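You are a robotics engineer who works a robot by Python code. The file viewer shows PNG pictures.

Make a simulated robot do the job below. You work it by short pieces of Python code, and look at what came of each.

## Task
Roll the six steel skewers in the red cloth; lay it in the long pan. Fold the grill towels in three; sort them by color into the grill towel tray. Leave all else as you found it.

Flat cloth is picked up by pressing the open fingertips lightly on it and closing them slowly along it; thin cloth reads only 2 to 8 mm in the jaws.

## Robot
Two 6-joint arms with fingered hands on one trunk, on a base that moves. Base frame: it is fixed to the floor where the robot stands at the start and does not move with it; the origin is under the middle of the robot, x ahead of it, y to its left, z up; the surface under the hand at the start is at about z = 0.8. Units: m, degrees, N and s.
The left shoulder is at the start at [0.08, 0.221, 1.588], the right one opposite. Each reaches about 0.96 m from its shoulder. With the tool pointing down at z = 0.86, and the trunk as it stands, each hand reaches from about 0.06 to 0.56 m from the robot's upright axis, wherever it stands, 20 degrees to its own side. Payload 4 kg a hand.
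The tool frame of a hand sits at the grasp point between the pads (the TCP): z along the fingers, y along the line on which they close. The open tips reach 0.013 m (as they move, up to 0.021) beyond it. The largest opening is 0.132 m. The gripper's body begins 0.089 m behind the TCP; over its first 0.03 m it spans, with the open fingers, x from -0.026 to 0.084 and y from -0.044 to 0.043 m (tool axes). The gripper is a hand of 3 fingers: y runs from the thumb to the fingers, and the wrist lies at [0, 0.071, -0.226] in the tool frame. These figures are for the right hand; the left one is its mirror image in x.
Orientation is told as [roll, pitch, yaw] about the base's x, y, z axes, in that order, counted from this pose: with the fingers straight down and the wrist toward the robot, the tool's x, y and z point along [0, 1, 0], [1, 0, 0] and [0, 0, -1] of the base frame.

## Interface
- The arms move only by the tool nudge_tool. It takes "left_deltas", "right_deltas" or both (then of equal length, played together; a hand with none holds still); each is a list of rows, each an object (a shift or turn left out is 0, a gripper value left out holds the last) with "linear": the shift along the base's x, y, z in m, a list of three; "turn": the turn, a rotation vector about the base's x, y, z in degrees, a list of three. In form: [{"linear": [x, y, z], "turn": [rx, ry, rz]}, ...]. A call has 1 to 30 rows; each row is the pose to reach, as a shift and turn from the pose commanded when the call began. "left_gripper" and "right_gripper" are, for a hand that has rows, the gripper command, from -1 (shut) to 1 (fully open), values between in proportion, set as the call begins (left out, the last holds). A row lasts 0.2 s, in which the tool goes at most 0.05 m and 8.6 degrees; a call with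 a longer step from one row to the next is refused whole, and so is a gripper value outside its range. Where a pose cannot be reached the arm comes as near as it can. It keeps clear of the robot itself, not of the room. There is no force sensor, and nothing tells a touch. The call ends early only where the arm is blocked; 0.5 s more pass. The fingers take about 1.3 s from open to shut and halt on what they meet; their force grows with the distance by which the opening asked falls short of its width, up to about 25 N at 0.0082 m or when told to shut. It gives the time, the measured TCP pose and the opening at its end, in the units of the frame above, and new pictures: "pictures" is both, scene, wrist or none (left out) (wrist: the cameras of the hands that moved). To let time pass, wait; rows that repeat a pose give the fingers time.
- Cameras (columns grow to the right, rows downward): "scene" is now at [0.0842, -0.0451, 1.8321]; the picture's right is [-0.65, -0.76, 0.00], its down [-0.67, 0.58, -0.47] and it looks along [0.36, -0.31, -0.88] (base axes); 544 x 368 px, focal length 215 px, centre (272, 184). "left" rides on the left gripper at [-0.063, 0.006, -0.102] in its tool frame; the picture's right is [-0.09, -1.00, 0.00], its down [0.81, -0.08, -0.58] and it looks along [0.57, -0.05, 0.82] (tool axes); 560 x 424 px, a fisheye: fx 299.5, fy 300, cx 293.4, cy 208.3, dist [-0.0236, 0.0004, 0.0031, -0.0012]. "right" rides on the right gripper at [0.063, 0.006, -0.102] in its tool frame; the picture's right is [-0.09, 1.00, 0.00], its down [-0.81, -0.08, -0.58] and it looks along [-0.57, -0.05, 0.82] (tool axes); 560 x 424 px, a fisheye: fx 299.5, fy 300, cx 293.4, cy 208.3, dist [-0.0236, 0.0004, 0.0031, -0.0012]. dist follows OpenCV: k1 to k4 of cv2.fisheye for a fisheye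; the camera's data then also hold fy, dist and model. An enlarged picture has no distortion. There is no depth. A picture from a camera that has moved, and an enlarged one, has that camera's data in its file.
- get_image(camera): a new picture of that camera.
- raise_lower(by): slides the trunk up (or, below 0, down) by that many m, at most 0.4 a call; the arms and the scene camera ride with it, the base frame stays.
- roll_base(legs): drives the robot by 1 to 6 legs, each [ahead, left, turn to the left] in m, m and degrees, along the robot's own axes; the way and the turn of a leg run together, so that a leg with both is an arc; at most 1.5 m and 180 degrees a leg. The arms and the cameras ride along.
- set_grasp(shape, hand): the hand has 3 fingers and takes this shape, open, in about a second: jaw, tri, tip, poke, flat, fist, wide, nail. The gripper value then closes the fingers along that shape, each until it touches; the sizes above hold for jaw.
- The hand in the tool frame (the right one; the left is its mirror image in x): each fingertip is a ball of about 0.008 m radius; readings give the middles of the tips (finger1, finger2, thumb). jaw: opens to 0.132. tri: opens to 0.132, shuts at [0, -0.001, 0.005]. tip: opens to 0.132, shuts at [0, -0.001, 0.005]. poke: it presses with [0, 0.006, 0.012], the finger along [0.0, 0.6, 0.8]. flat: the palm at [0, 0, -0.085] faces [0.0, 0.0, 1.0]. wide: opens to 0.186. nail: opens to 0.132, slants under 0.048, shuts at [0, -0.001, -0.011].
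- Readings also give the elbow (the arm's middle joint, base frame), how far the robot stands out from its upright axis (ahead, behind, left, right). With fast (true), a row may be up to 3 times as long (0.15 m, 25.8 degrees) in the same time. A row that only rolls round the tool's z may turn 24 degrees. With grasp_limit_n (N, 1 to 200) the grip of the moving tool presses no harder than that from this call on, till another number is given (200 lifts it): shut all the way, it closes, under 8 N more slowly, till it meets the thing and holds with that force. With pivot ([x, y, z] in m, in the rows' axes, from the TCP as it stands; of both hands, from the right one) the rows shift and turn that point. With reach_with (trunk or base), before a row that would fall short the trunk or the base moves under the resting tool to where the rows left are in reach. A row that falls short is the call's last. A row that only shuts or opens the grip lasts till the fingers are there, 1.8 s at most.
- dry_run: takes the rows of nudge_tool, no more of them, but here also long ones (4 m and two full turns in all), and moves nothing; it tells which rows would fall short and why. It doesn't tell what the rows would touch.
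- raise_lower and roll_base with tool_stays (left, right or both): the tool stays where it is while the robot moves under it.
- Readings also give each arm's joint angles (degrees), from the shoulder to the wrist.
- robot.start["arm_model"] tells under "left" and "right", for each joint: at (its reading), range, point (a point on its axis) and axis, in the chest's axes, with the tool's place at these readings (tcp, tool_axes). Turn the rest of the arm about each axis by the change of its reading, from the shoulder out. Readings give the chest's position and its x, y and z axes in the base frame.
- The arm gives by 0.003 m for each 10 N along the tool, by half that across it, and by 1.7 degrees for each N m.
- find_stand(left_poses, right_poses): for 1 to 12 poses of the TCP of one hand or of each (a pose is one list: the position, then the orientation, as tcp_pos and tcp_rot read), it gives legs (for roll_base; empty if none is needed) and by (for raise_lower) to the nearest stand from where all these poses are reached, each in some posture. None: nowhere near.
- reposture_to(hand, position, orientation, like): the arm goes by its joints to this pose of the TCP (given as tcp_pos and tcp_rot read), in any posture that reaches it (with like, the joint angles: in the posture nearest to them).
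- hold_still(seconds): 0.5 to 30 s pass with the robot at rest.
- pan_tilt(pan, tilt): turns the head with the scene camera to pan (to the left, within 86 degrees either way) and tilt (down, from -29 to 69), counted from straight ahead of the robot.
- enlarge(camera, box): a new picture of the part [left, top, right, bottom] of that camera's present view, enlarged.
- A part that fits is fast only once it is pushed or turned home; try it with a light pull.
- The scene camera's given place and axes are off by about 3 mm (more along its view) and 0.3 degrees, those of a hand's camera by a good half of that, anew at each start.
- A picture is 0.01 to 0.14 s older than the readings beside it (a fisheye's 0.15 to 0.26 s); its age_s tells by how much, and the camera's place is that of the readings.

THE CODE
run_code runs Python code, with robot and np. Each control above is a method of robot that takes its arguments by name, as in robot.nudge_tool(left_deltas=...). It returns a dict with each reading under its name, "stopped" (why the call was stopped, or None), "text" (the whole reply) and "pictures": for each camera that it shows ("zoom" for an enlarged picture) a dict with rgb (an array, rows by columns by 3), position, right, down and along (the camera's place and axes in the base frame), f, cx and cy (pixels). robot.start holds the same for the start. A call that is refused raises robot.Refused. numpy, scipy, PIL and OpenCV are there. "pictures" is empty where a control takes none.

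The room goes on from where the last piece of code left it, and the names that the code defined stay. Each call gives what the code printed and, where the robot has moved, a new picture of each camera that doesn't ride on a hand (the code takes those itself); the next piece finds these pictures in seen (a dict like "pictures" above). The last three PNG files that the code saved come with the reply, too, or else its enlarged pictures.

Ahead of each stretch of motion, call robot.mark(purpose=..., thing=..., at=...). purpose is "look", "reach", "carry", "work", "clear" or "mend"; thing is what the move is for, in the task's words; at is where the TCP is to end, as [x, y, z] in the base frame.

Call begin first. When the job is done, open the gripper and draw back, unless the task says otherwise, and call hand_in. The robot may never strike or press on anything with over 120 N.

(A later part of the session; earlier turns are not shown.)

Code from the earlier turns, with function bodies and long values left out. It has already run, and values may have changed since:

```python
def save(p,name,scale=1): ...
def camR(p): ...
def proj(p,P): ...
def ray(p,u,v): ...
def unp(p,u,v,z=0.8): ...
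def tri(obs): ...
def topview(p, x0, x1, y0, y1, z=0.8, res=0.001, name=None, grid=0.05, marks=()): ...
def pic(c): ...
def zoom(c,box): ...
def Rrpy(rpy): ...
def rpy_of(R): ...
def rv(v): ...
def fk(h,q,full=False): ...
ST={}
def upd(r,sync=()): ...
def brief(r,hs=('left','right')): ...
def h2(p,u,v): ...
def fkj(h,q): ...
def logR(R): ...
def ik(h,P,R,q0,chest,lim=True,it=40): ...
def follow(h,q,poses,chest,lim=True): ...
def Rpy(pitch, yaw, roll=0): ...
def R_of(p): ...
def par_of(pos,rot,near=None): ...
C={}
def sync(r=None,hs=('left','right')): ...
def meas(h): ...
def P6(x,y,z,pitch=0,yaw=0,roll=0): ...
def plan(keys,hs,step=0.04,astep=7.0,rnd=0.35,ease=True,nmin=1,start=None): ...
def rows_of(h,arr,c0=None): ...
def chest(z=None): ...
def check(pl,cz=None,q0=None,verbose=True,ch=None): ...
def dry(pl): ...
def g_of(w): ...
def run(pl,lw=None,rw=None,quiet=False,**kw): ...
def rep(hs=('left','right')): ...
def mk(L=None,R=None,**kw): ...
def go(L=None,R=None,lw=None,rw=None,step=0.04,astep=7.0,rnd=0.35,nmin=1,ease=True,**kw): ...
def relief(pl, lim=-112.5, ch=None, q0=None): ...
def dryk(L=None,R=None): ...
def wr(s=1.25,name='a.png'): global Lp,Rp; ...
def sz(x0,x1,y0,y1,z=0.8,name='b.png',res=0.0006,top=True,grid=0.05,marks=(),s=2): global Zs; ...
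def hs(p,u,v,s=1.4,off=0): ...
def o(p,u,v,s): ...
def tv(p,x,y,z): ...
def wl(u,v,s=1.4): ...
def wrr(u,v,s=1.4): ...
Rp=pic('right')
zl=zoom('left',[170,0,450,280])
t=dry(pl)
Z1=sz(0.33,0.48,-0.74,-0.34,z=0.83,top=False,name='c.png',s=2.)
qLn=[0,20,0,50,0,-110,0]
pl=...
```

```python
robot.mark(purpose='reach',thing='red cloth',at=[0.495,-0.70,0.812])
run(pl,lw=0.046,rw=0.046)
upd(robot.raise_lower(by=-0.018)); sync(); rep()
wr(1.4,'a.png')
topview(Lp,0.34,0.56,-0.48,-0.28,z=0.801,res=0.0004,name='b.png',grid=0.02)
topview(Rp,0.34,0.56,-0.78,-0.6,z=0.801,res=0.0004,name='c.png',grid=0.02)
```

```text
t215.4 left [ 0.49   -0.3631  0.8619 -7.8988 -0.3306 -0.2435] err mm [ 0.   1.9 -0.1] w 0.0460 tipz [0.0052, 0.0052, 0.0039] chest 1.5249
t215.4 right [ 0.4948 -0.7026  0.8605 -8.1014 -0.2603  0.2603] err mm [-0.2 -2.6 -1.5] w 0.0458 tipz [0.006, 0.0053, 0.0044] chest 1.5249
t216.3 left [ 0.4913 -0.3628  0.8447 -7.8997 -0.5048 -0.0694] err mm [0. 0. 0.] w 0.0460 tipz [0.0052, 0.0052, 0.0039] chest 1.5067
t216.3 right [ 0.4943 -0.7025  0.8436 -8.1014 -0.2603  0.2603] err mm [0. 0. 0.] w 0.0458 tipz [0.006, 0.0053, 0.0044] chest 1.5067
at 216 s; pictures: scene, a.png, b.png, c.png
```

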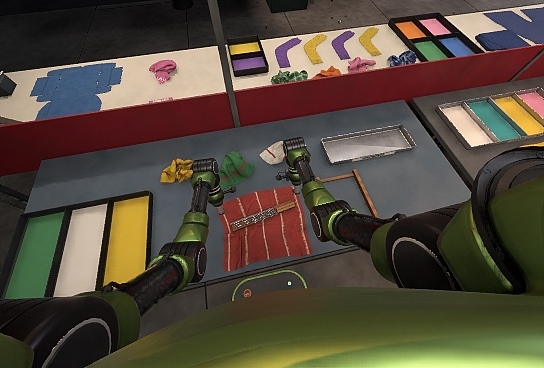

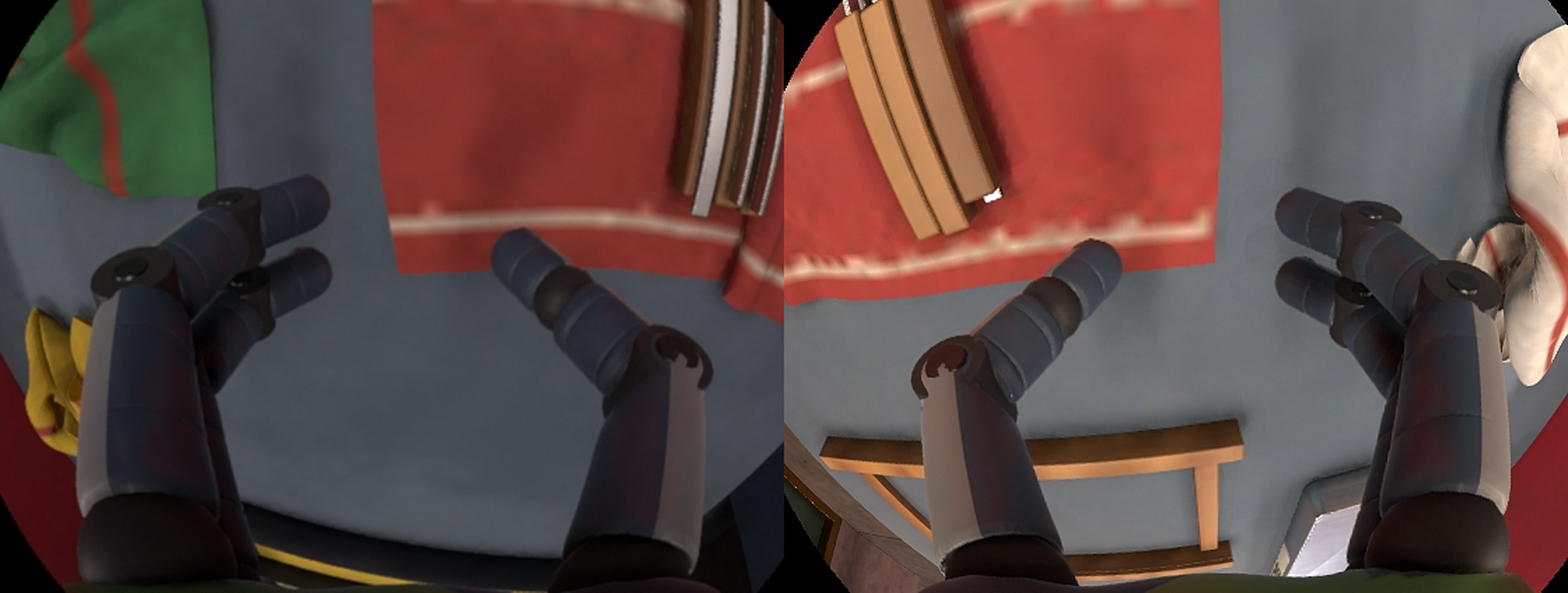

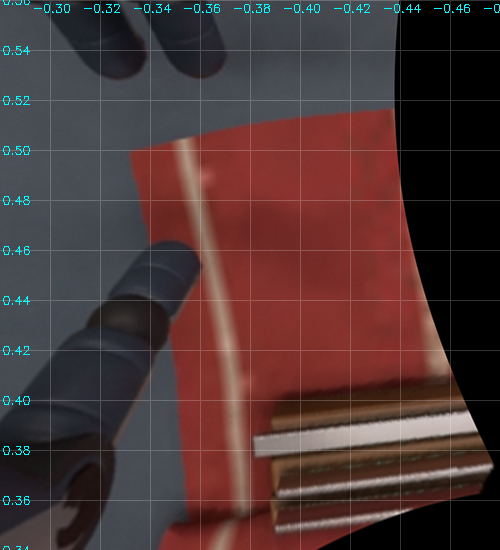

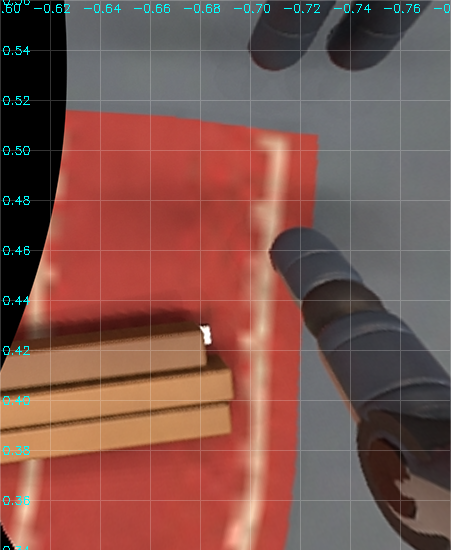

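```python
pl=mk(L=[P6(0.493,-0.367,0.828,0,9),P6(0.493,-0.367,0.812,0,9)],R=[P6(0.495,-0.697,0.828,0,-6),P6(0.495,-0.697,0.812,0,-6)],step=0.008)
t=dry(pl); assert 'short' not in t,t
run(pl,lw=0.028,rw=0.028); wr(1.4,'a.png')
robot.mark(purpose='work',thing='red cloth',at=[0.485,-0.696,0.812])
go(L=[C['left']+[-0.010,-0.0015,0,0,0,0]],R=[C['right']+[-0.010,0.001,0,0,0,0]],lw=0,rw=0,nmin=5)
print(ST['left_fingertips'],ST['right_fingertips']); wr(1.4,'b.png')
```

```text
t218.1 left [ 0.4915 -0.367   0.8138  0.1307  9.1996  0.1814] err mm [-1.5  0.   1.8] w 0.0291 tipz [0.0051, 0.0052, 0.0035] chest 1.5075
t218.1 right [ 0.4965 -0.6965  0.8129  0.0206 -5.9    -0.1989] err mm [1.5 0.5 0.9] w 0.0277 tipz [0.0048, 0.0051, 0.0036] chest 1.5075
t220.1 left [ 0.4842 -0.3673  0.8151  0.1467  9.1994  0.2802] err mm [1.2 1.2 3.1] w 0.0000 tipz [0.0072, 0.007, 0.0049] chest 1.5073
t220.1 right [ 0.4865 -0.6952  0.8149 -0.3979 -5.9001 -0.0411] err mm [1.5 0.8 2.9] w 0.0002 tipz [0.0066, 0.0059, 0.0047] chest 1.5073
[[-0.0114, 0.006, 0.0072], [0.0114, 0.0059, 0.007], [-0.0002, -0.0053, 0.0049]] [[0.012, 0.0053, 0.0066], [-0.0125, 0.0059, 0.0059], [0.0006, -0.0076, 0.0047]]
at 220 s; pictures: scene, a.png, b.png
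```

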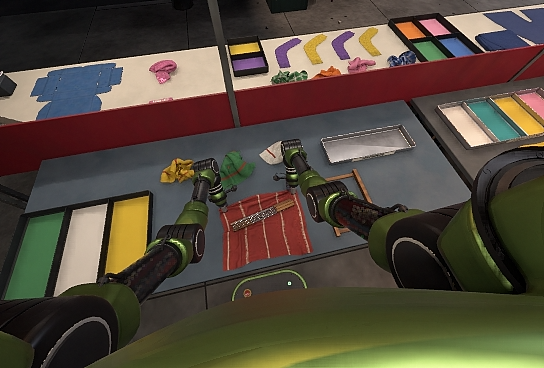

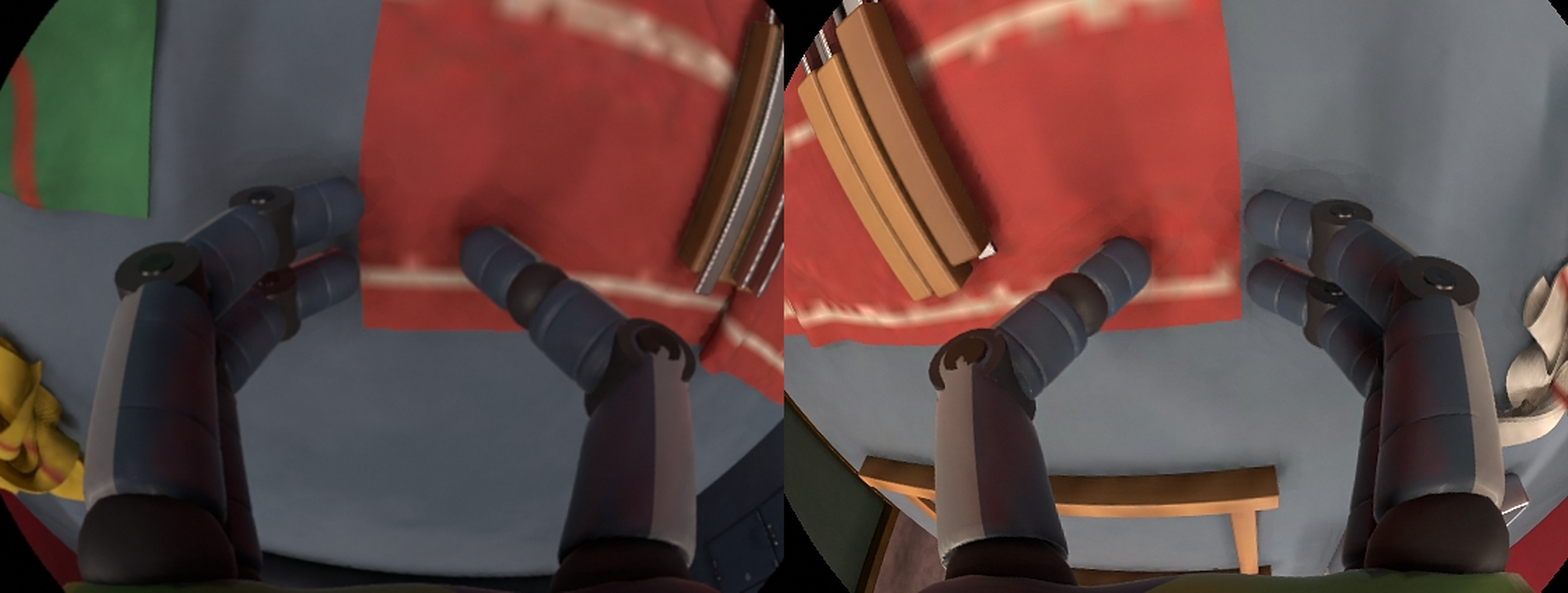

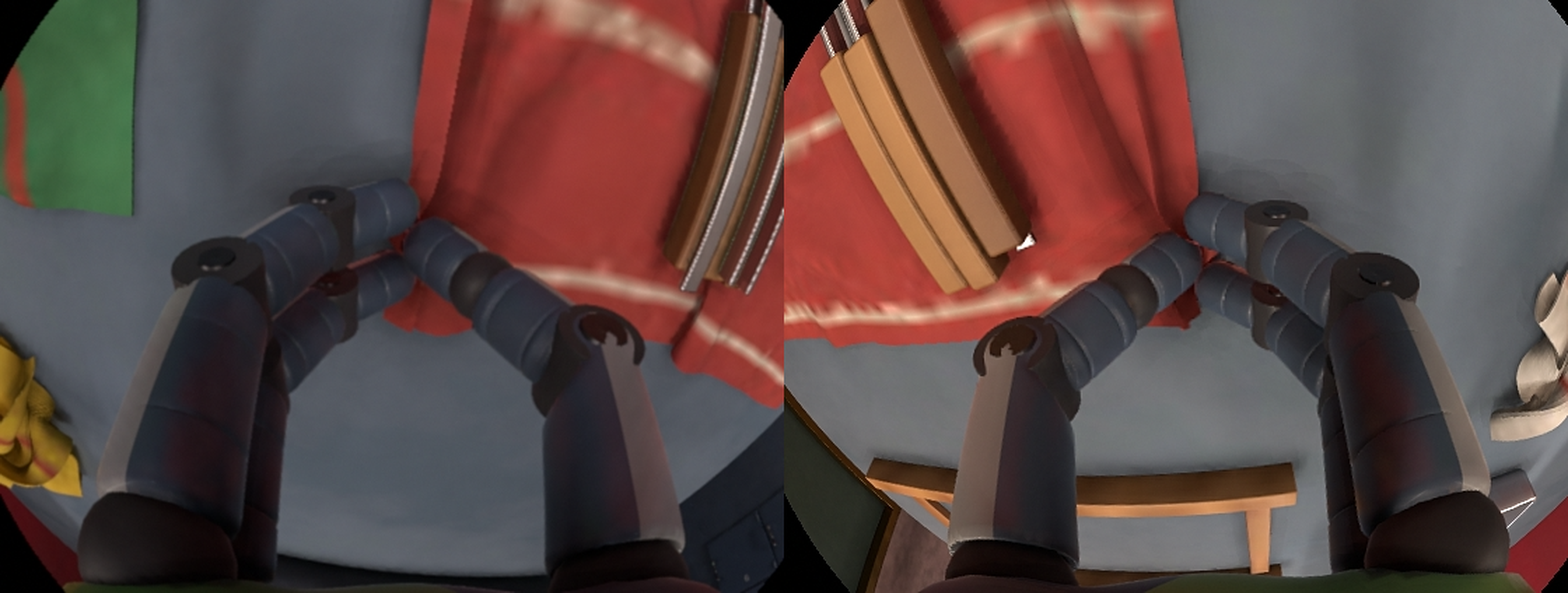

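```python
robot.mark(purpose='work',thing='red cloth',at=[0.408,-0.697,0.838])
pl=mk(L=[P6(0.477,-0.367,0.834,-4,8),P6(0.448,-0.366,0.86,-14,7),P6(0.405,-0.365,0.865,-28,6),P6(0.368,-0.364,0.838,-42,5)],
      R=[P6(0.479,-0.697,0.831,-4,-4),P6(0.457,-0.70,0.851,-14,0),P6(0.43,-0.703,0.854,-28,3),P6(0.408,-0.706,0.838,-42,5)],step=0.012,astep=4)
relief(pl,-114); t=dry(pl); assert 'short' not in t,t
run(pl); wr(1.4,'a.png')
sz(0.15,0.56,-0.78,-0.28,z=0.81,res=0.0005,name='b.png',grid=0.05)
```

```text
t224.0 left [  0.3688  -0.3654   0.8377 -41.8636   5.2847  -0.363 ] err mm [ 0.8 -1.4 -0.3] w 0.0000 tipz [0.0047, 0.006, 0.0038] chest 1.5062
t224.0 right [  0.4059  -0.7042   0.8374 -41.9882   5.1933   0.1933] err mm [-2.1  1.8 -0.6] w 0.0002 tipz [0.0049, 0.0055, 0.0025] chest 1.5062
at 225 s; pictures: scene, a.png, b.png
```

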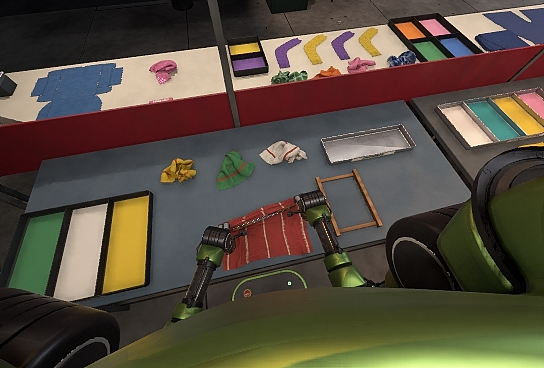

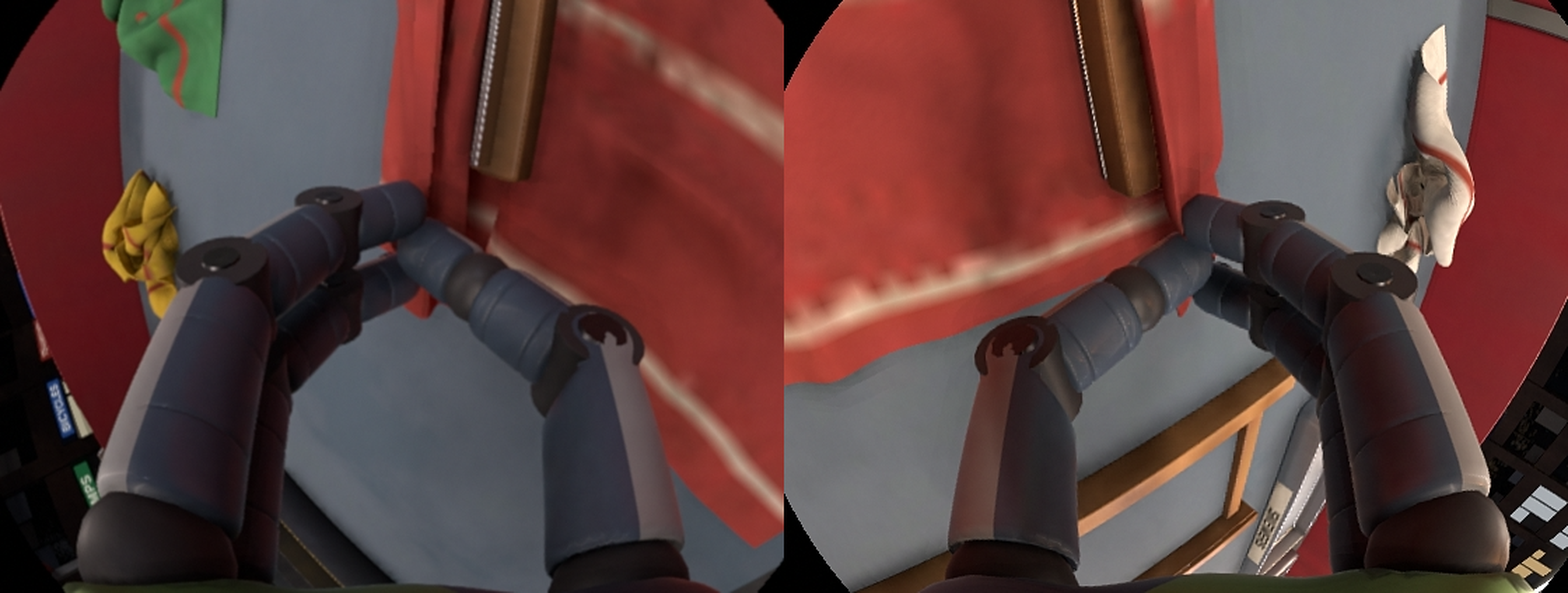

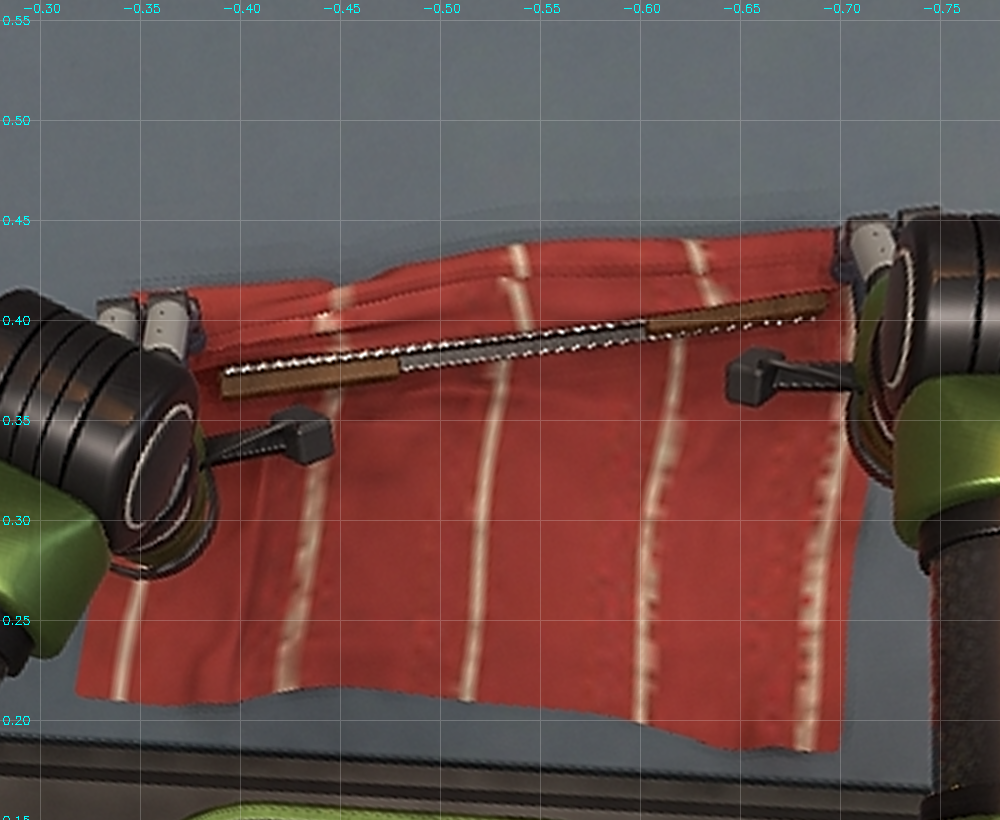

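```python
pl=mk(L=[P6(0.355,-0.364,0.838,-50,5),P6(0.347,-0.364,0.834,-55,5)],R=[P6(0.397,-0.706,0.838,-50,5),P6(0.389,-0.707,0.834,-55,5)],step=0.006,astep=4)
t=dry(pl); assert 'short' not in t,t
run(pl); wr(1.4,'a.png')
robot.mark(purpose='clear',thing='red cloth',at=[0.35,-0.707,0.86])
go(L=[C['left']],R=[C['right']],lw=0.022,rw=0.022,nmin=3)
pl=mk(L=[P6(0.325,-0.36,0.842,-52,5),P6(0.29,-0.355,0.868,-35,2)],R=[P6(0.367,-0.708,0.842,-52,5),P6(0.30,-0.69,0.868,-35,0)],step=0.02)
t=dry(pl); assert 'short' not in t,t
run(pl); wr(1.4,'c.png')
sz(0.15,0.56,-0.78,-0.28,z=0.81,res=0.0005,name='b.png',grid=0.05)
```

```text
t228.5 left [  0.3475  -0.3672   0.8366 -55.0826   4.9481  -0.5004] err mm [ 0.5 -3.2  2.6] w 0.0000 tipz [0.0047, 0.006, 0.0038] chest 1.5062
t228.5 right [  0.3872  -0.7052   0.8336 -54.8126   5.2144   0.1438] err mm [-1.8  1.8 -0.4] w 0.0002 tipz [0.0049, 0.0055, 0.0025] chest 1.5062
t230.9 left [  0.3469  -0.3647   0.8334 -54.9475   5.1695  -0.1065] err mm [-0.1 -0.7 -0.6] w 0.0225 tipz [0.0051, 0.0044, 0.0035] chest 1.5062
t230.9 right [  0.3887  -0.7072   0.8332 -54.7318   5.1056  -0.0753] err mm [-0.3 -0.2 -0.8] w 0.0221 tipz [0.0068, 0.0048, 0.0045] chest 1.5062
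t232.9 left [  0.2899  -0.3556   0.8684 -34.9158   2.4552   0.4211] err mm [-0.1 -0.6  0.4] w 0.0225 tipz [0.0046, 0.0044, 0.0035] chest 1.5062
t232.9 right [  0.3004  -0.6895   0.8688 -35.0993  -0.2628  -0.3147] err mm [0.4 0.5 0.8] w 0.0220 tipz [0.0068, 0.0048, 0.0045] chest 1.5062
at 233 s; pictures: scene, a.png, c.png, b.png
```

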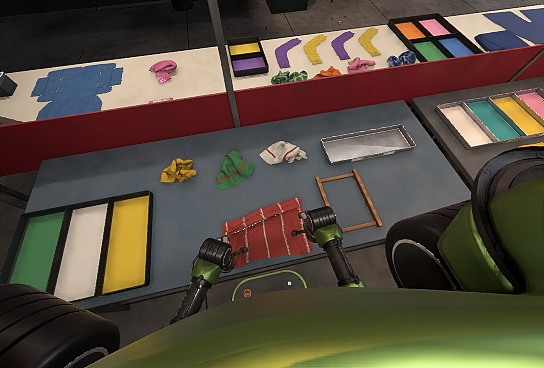

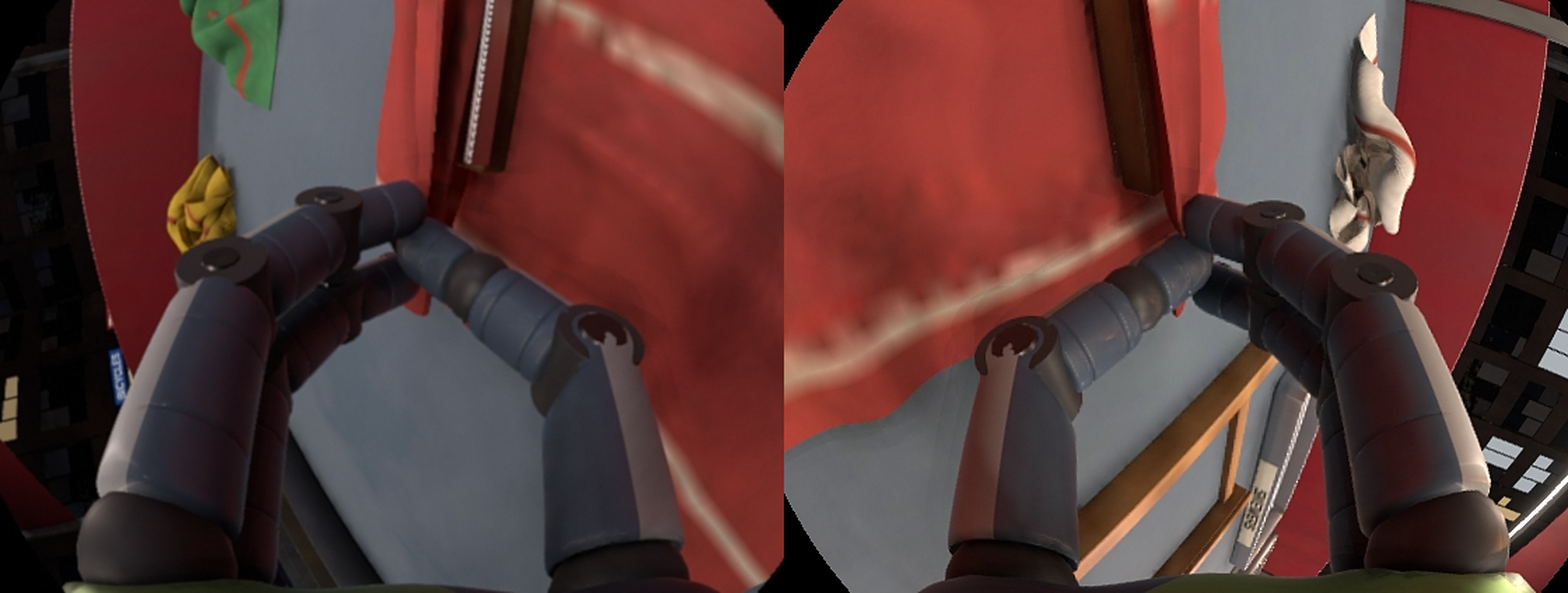

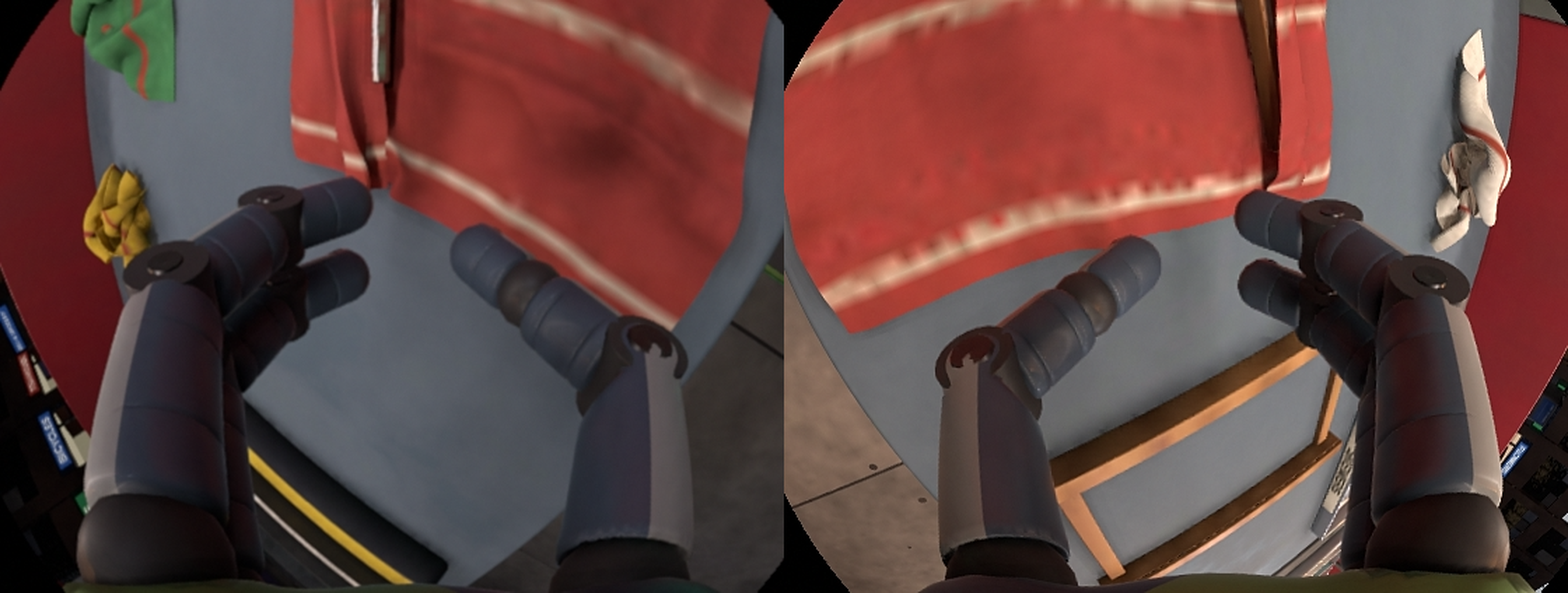

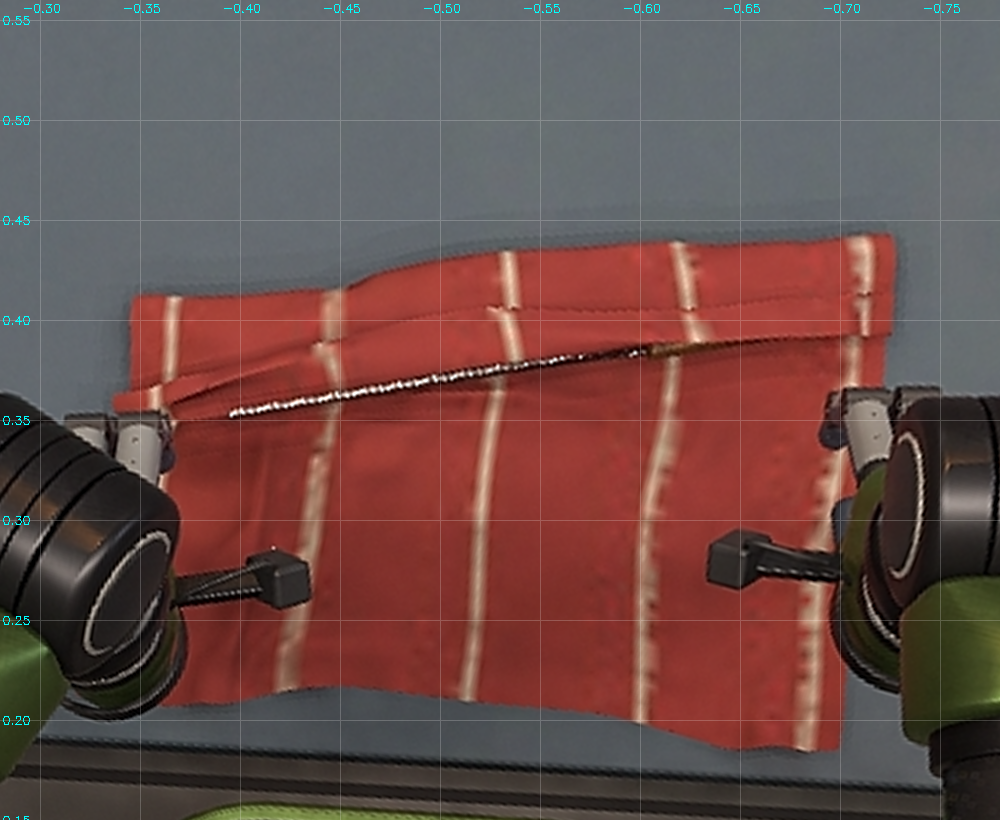

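```python
def xe(y): return 0.19+0.0576*(y+0.28)
def tcp_for_finger(fx,fy,fz,w,pitch,yaw):
    R=Rpy(pitch,yaw); return np.r_[np.array([fx,fy,fz])-R@np.array([0,w/2+0.008,0.005]),pitch,yaw,0]
yl,yr=-0.355,-0.665; PT=-35; YA=-3.3
def edge_keys(y):
    e=xe(y)
    a=tcp_for_finger(e+0.039,y,0.84,0.045,PT,YA); b=tcp_for_finger(e+0.039,y,0.8065,0.045,PT,YA); c=tcp_for_finger(e+0.002,y+0.002,0.8065,0.045,PT,YA)
    d=tcp_for_finger(e-0.003,y+0.002,0.811,-0.004,PT,YA)
    return a,b,c,d
KL=edge_keys(yl); KR=edge_keys(yr); print(np.array(KL),np.array(KR))
print(dryk(L=list(KL),R=list(KR)))
pl=mk(L=[P6(0.22,yl,0.86,-35,YA),KL[0]],R=[P6(0.21,yr,0.86,-35,YA),KR[0]],step=0.03)
t=dry(pl); assert 'short' not in t,t
robot.mark(purpose='reach',thing='red cloth',at=[float(v) for v in KR[1][:3]])
run(pl,lw=0.045,rw=0.045); wr(1.4,'a.png')
topview(Lp,0.14,0.3,-0.46,-0.28,z=0.801,res=0.0004,name='b.png',grid=0.02)
topview(Rp,0.14,0.3,-0.74,-0.56,z=0.801,res=0.0004,name='c.png',grid=0.02)
```

```text
[[  0.1969  -0.3532   0.8266 -35.      -3.3      0.    ]
 [  0.1969  -0.3532   0.7931 -35.      -3.3      0.    ]
 [  0.1599  -0.3512   0.7931 -35.      -3.3      0.    ]
 [  0.1749  -0.3527   0.8117 -35.      -3.3      0.    ]] [[  0.179   -0.6632   0.8266 -35.      -3.3      0.    ]
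 [  0.179   -0.6632   0.7931 -35.      -3.3      0.    ]
 [  0.142   -0.6612   0.7931 -35.      -3.3      0.    ]
 [  0.157   -0.6627   0.8117 -35.      -3.3      0.    ]]
every row is in reach
t235.6 left [  0.1951  -0.3536   0.8259 -34.6665  -3.0305   0.17  ] err mm [-1.8 -0.4 -0.7] w 0.0452 tipz [0.0047, 0.0048, 0.0038] chest 1.5067
t235.6 right [  0.1776  -0.6618   0.8261 -34.9551  -3.0471  -0.0231] err mm [-1.4  1.4 -0.5] w 0.0454 tipz [0.0047, 0.0055, 0.0048] chest 1.5067
at 236 s; pictures: scene, a.png, b.png, c.png
```

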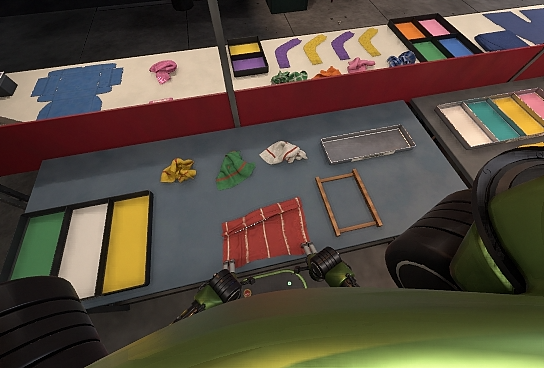

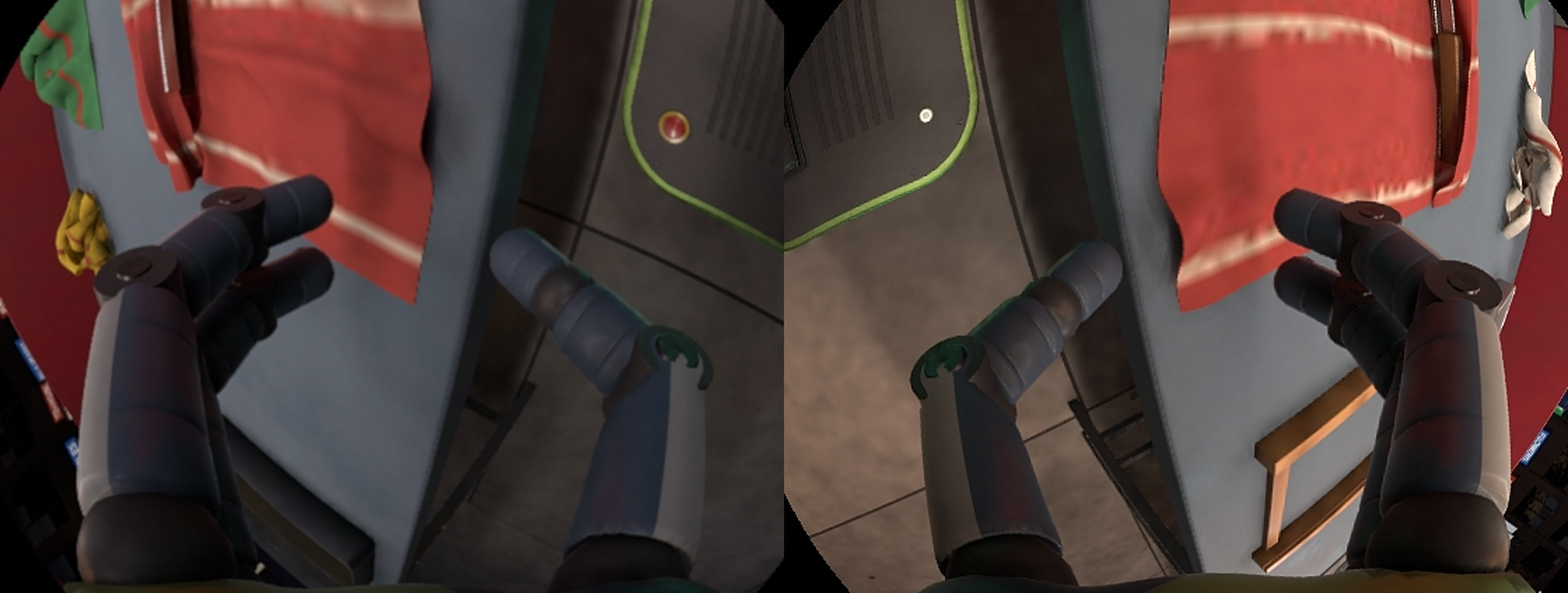

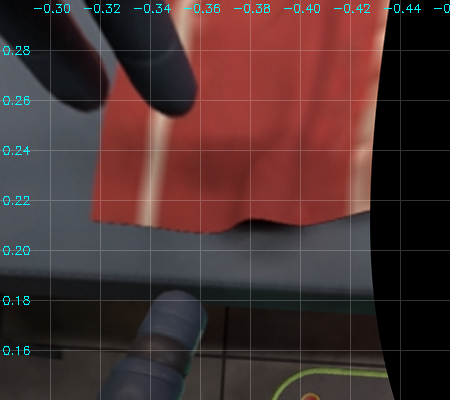

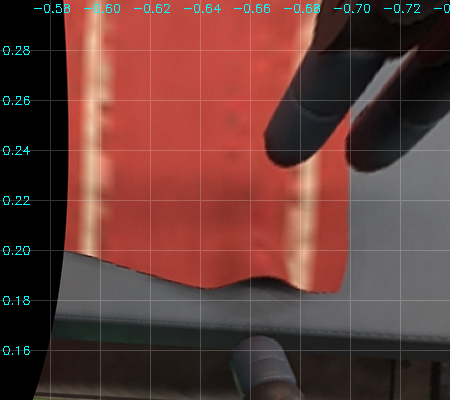

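```python
def edge_keys(y):
    e=xe(y)
    b=tcp_for_finger(e+0.0455,y,0.8065,0.053,PT,YA); c=tcp_for_finger(e+0.003,y+0.002,0.8065,0.053,PT,YA)
    d=tcp_for_finger(e-0.003,y+0.002,0.811,-0.004,PT,YA)
    return b,c,d
KL=edge_keys(yl); KR=edge_keys(yr)
pl=mk(L=[KL[0]],R=[KR[0]],step=0.008); t=dry(pl); assert 'short' not in t,t
run(pl,lw=0.053,rw=0.053)
robot.mark(purpose='work',thing='red cloth',at=[float(v) for v in KR[1][:3]])
pl=mk(L=[KL[1]],R=[KR[1]],step=0.008); t=dry(pl); assert 'short' not in t,t
run(pl); wr(1.4,'a.png')
```

```text
t237.5 left [  0.1985  -0.3544   0.7913 -35.0549  -3.0471  -0.0295] err mm [-1.6 -1.4  0.5] w 0.0544 tipz [0.0055, 0.0048, 0.0038] chest 1.5074
t237.5 right [  0.1813  -0.6623   0.7918 -35.3434  -3.189   -0.2939] err mm [-0.9  0.7  1. ] w 0.0543 tipz [0.0054, 0.0051, 0.0038] chest 1.5074
t239.6 left [  0.1585  -0.3532   0.7911 -35.3491  -2.9956  -0.1005] err mm [ 0.9 -2.2  0.3] w 0.0540 tipz [0.0055, 0.0048, 0.0038] chest 1.5067
t239.6 right [  0.1406  -0.6612   0.792  -35.4541  -3.0475  -0.0556] err mm [ 0.9 -0.2  1.2] w 0.0541 tipz [0.0054, 0.0051, 0.0038] chest 1.5067
at 240 s; pictures: scene, a.png
```

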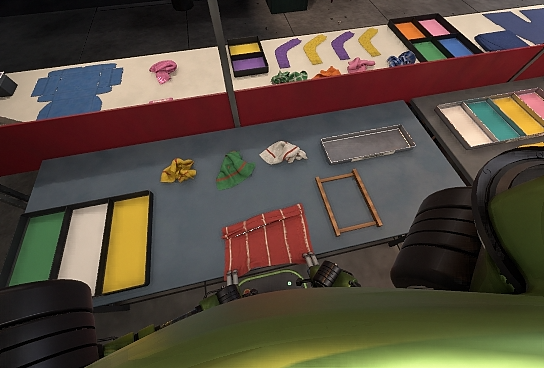

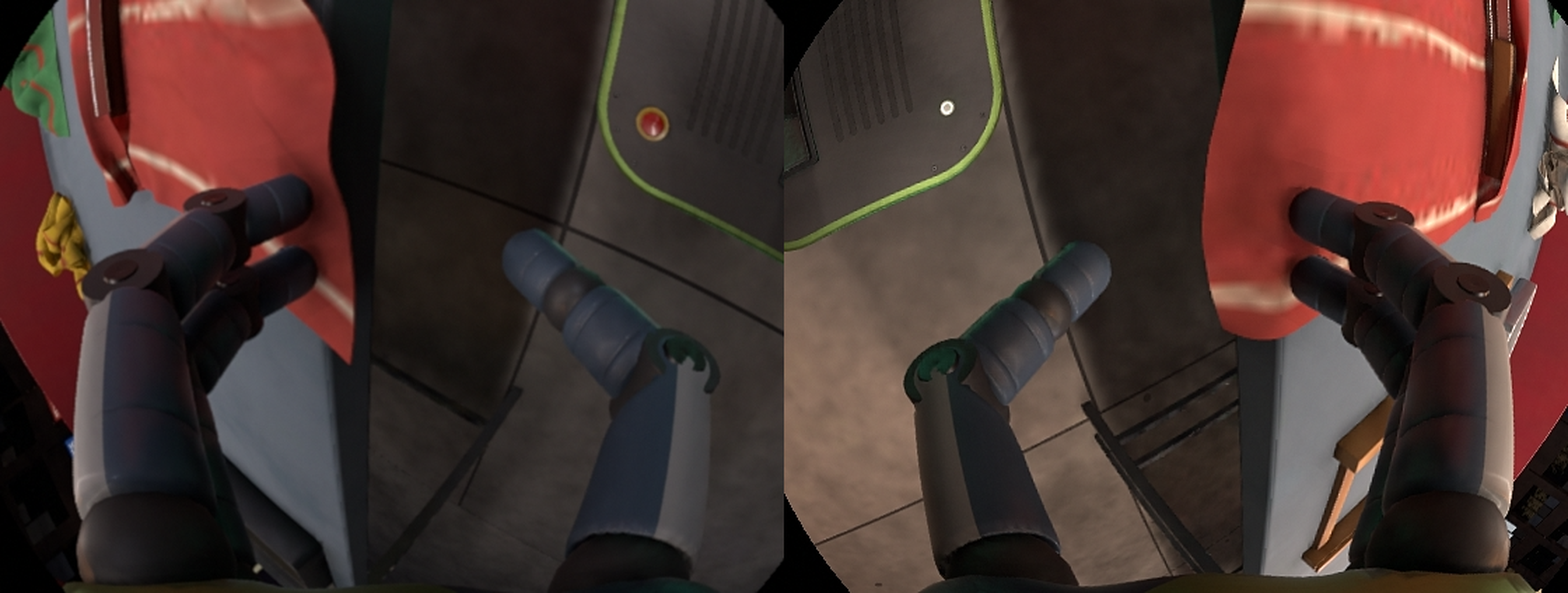

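```python
c=C['left'].copy()
pl=mk(L=[c+[0.002,0,0.008,0,0,0],c+[0.015,0,0.008,0,0,0],c+[0.016,0,-0.0015,0,0,0],c+[0,0,-0.0015,0,0,0]],step=0.006,rnd=0.2)
run(pl); wr(1.4,'a.png')
dl=KL[2]+[-0.001,0,0,0,0,0]; dr=KR[2]+[-0.001,0,0,0,0,0]
# hand follows the closing so that the fingers stay at the table's edge
run(mk(L=[dl],R=[dr],step=0.01,nmin=4,ease=False),lw=0,rw=0)
upd(robot.hold_still(seconds=0.5)); rep()
print(ST['left_fingertips'],ST['right_fingertips']); wr(1.4,'b.png')
```

```text
t242.9 left [  0.1571  -0.3519   0.7906 -35.2493  -2.9954  -0.0941] err mm [-0.5 -0.9  1.3] w 0.0554 tipz [0.005, 0.0053, 0.0038] chest 1.5068
t244.7 left [  0.1724  -0.3516   0.8111 -34.6612  -3.2211  -0.0205] err mm [-1.5  1.1 -0.6] w 0.0349 tipz [0.005, 0.0053, 0.0038] chest 1.5067
t244.7 right [  0.1543  -0.6602   0.8116 -34.9442  -3.1867  -0.2667] err mm [-1.7  2.5 -0.1] w 0.0282 tipz [0.0054, 0.0059, 0.0038] chest 1.5067
t245.4 left [  0.1723  -0.3515   0.8111 -34.6667  -3.1521   0.1009] err mm [-1.6  1.2 -0.6] w 0.0251 tipz [0.005, 0.0053, 0.0035] chest 1.5067
t245.4 right [  0.1544  -0.6603   0.8116 -34.9442  -3.1867  -0.2667] err mm [-1.6  2.4 -0.1] w 0.0162 tipz [0.0064, 0.0059, 0.0044] chest 1.5067
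[[-0.0125, 0.0364, 0.005], [0.012, 0.0358, 0.0053], [-0.0002, -0.0059, 0.0035]] [[0.0117, 0.0086, 0.0064], [-0.0117, 0.034, 0.0059], [-0.0003, -0.0108, 0.0044]]
at 246 s; pictures: scene, a.png, b.png
```

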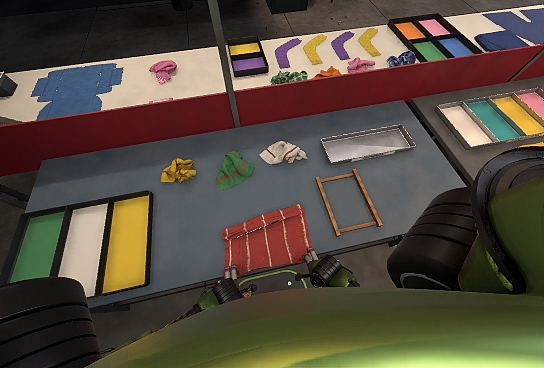

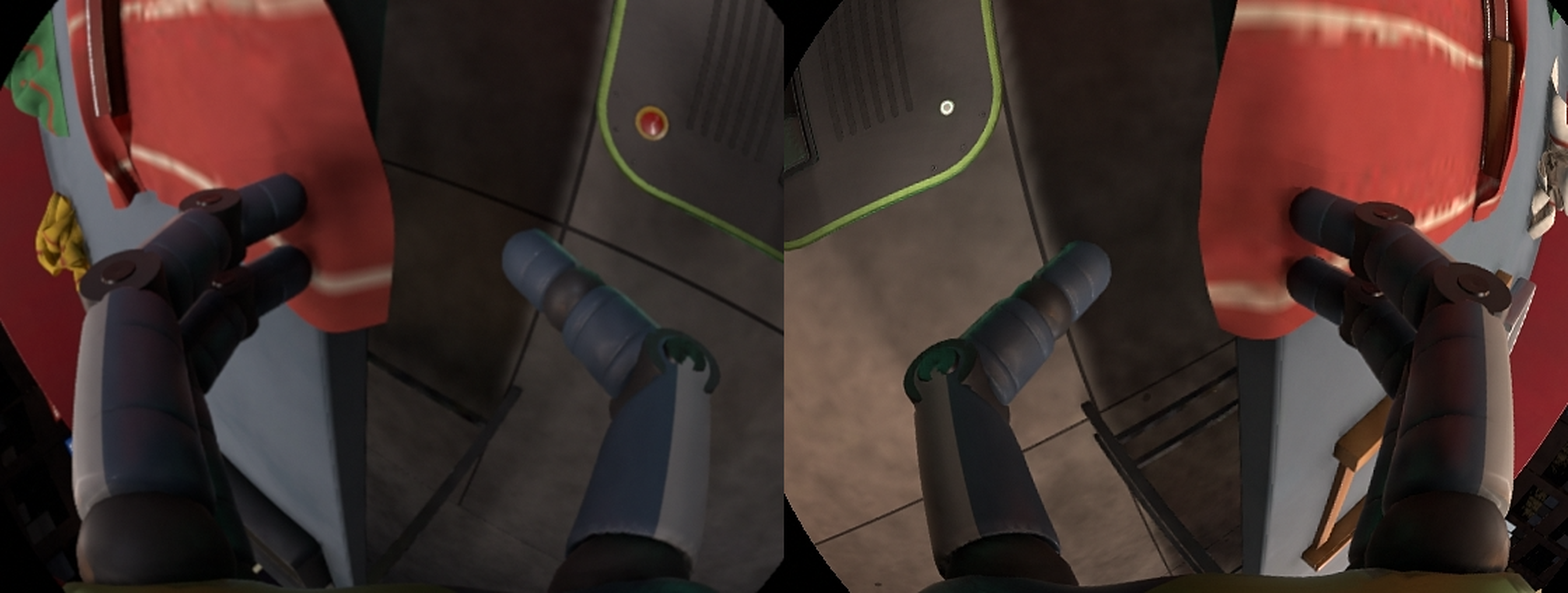

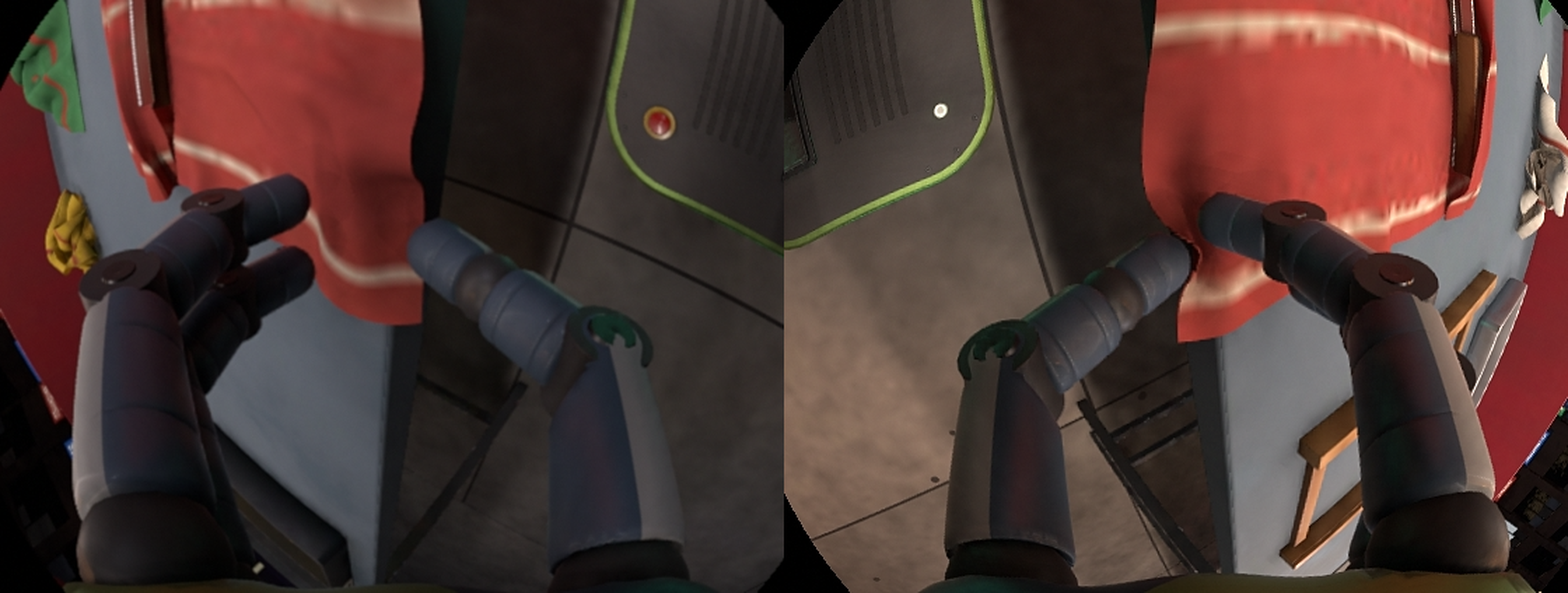

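```python
upd(robot.hold_still(seconds=0.5)); rep()
print(ST['left_fingertips'],ST['right_fingertips']); wr(1.4,'b.png')
zl=zoom('left',[190,90,370,270]); save(zl,'a.png',1.5)
```

```text
t248.5 left [  0.1723  -0.3516   0.8109 -34.6667  -3.1521   0.1009] err mm [-1.6  1.1 -0.8] w 0.0000 tipz [0.0053, 0.0049, 0.003] chest 1.5067
t248.5 right [  0.1543  -0.6603   0.8114 -34.9442  -3.1867  -0.2667] err mm [-1.7  2.4 -0.3] w 0.0002 tipz [0.0036, 0.002, -0.0013] chest 1.5067
[[-0.0119, 0.0032, 0.0053], [0.0123, 0.0033, 0.0049], [0.0003, 0.0013, 0.003]] [[0.0126, 0.0, 0.0036], [-0.0131, 0.0145, 0.002], [-0.0003, 0.0085, -0.0013]]
at 250 s; pictures: scene, b.png, a.png
```

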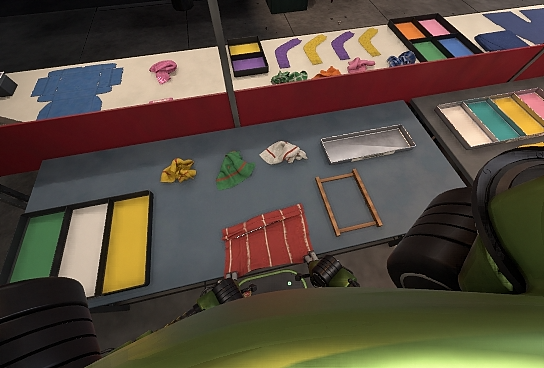

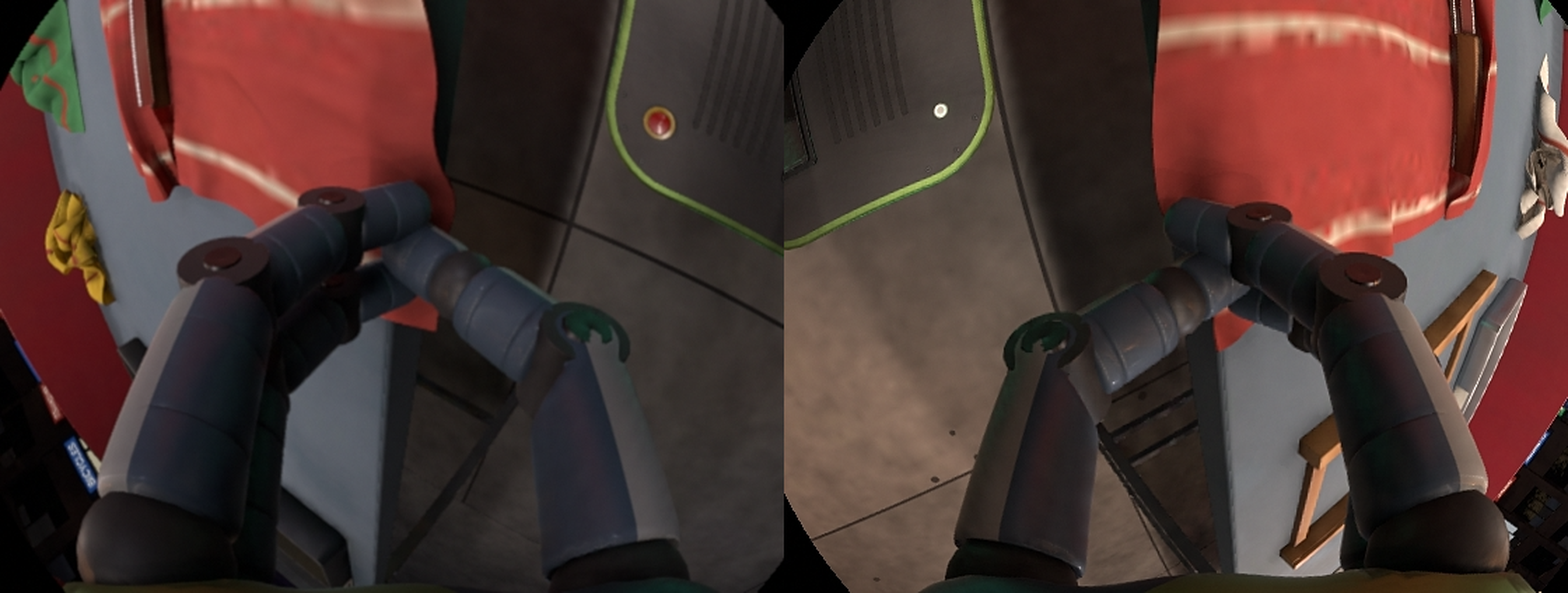

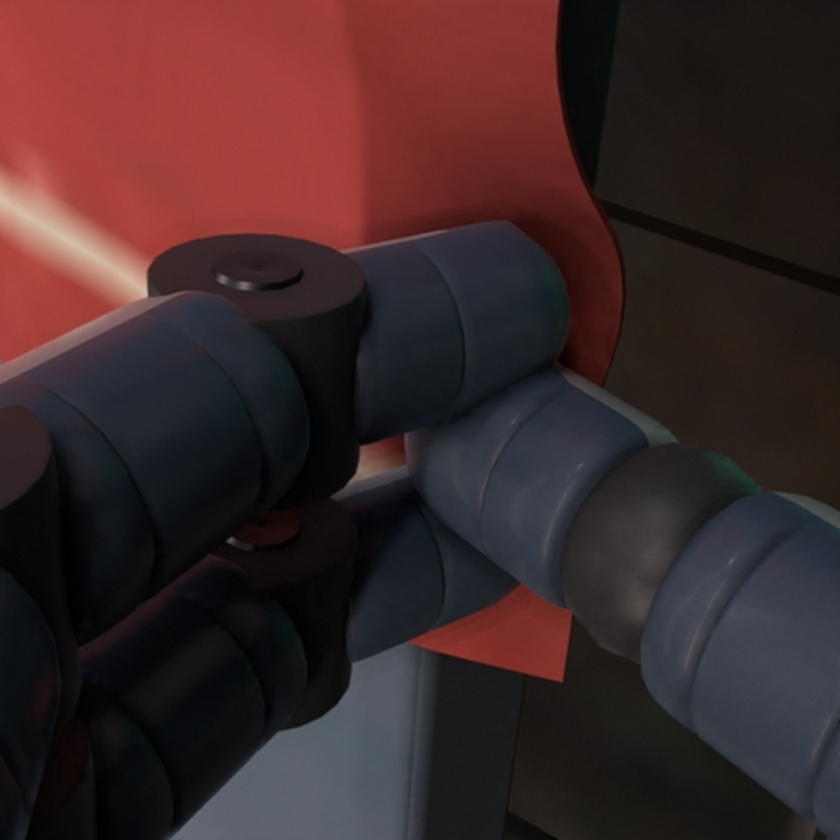

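```python
def tcp_for_thumb(fx,fy,fz,w,pitch,yaw):
    R=Rpy(pitch,yaw); return np.r_[np.array([fx,fy,fz])-R@np.array([0,-(w/2+0.009),0.004]),pitch,yaw,0]
sync()
robot.mark(purpose='mend',thing='red cloth',at=[0.18,-0.66,0.825])
go(L=[C['left']+[-0.004,0,0.008,0,0,0]],R=[C['right']+[-0.004,0,0.008,0,0,0]],lw=0.066,rw=0.066,nmin=3)
def kk(y):
    e=xe(y); f=lambda dx,z: tcp_for_thumb(e+dx,y,z,0.066,PT,YA)
    return [f(-0.042,0.769),f(-0.0125,0.767),f(-0.012,0.804)]
pl=mk(L=kk(-0.352),R=kk(-0.660),step=0.01,rnd=0.25); t=dry(pl); assert 'short' not in t,t
run(pl); wr(1.4,'a.png')
```

```text
t251.0 left [  0.1683  -0.3537   0.819  -34.6667  -3.1521   0.1009] err mm [ 0.  -2.1  0.1] w 0.0651 tipz [0.0048, 0.0051, 0.0046] chest 1.5067
t251.0 right [  0.1507  -0.6608   0.8181 -34.9437  -3.3086  -0.3366] err mm [ 0.4 -0.5 -1.3] w 0.0655 tipz [0.0051, 0.0054, 0.0036] chest 1.5067
t253.6 left [  0.2058  -0.3554   0.8311 -35.1547  -2.9249   0.0344] err mm [-0.1 -1.  -0.2] w 0.0655 tipz [0.0048, 0.0051, 0.0046] chest 1.5067
t253.6 right [  0.1915  -0.6626   0.8307 -35.0841  -3.6742   0.0187] err mm [ 3.3 -0.2 -0.6] w 0.0654 tipz [0.0051, 0.0054, 0.0036] chest 1.5067
at 254 s; pictures: scene, a.png
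```

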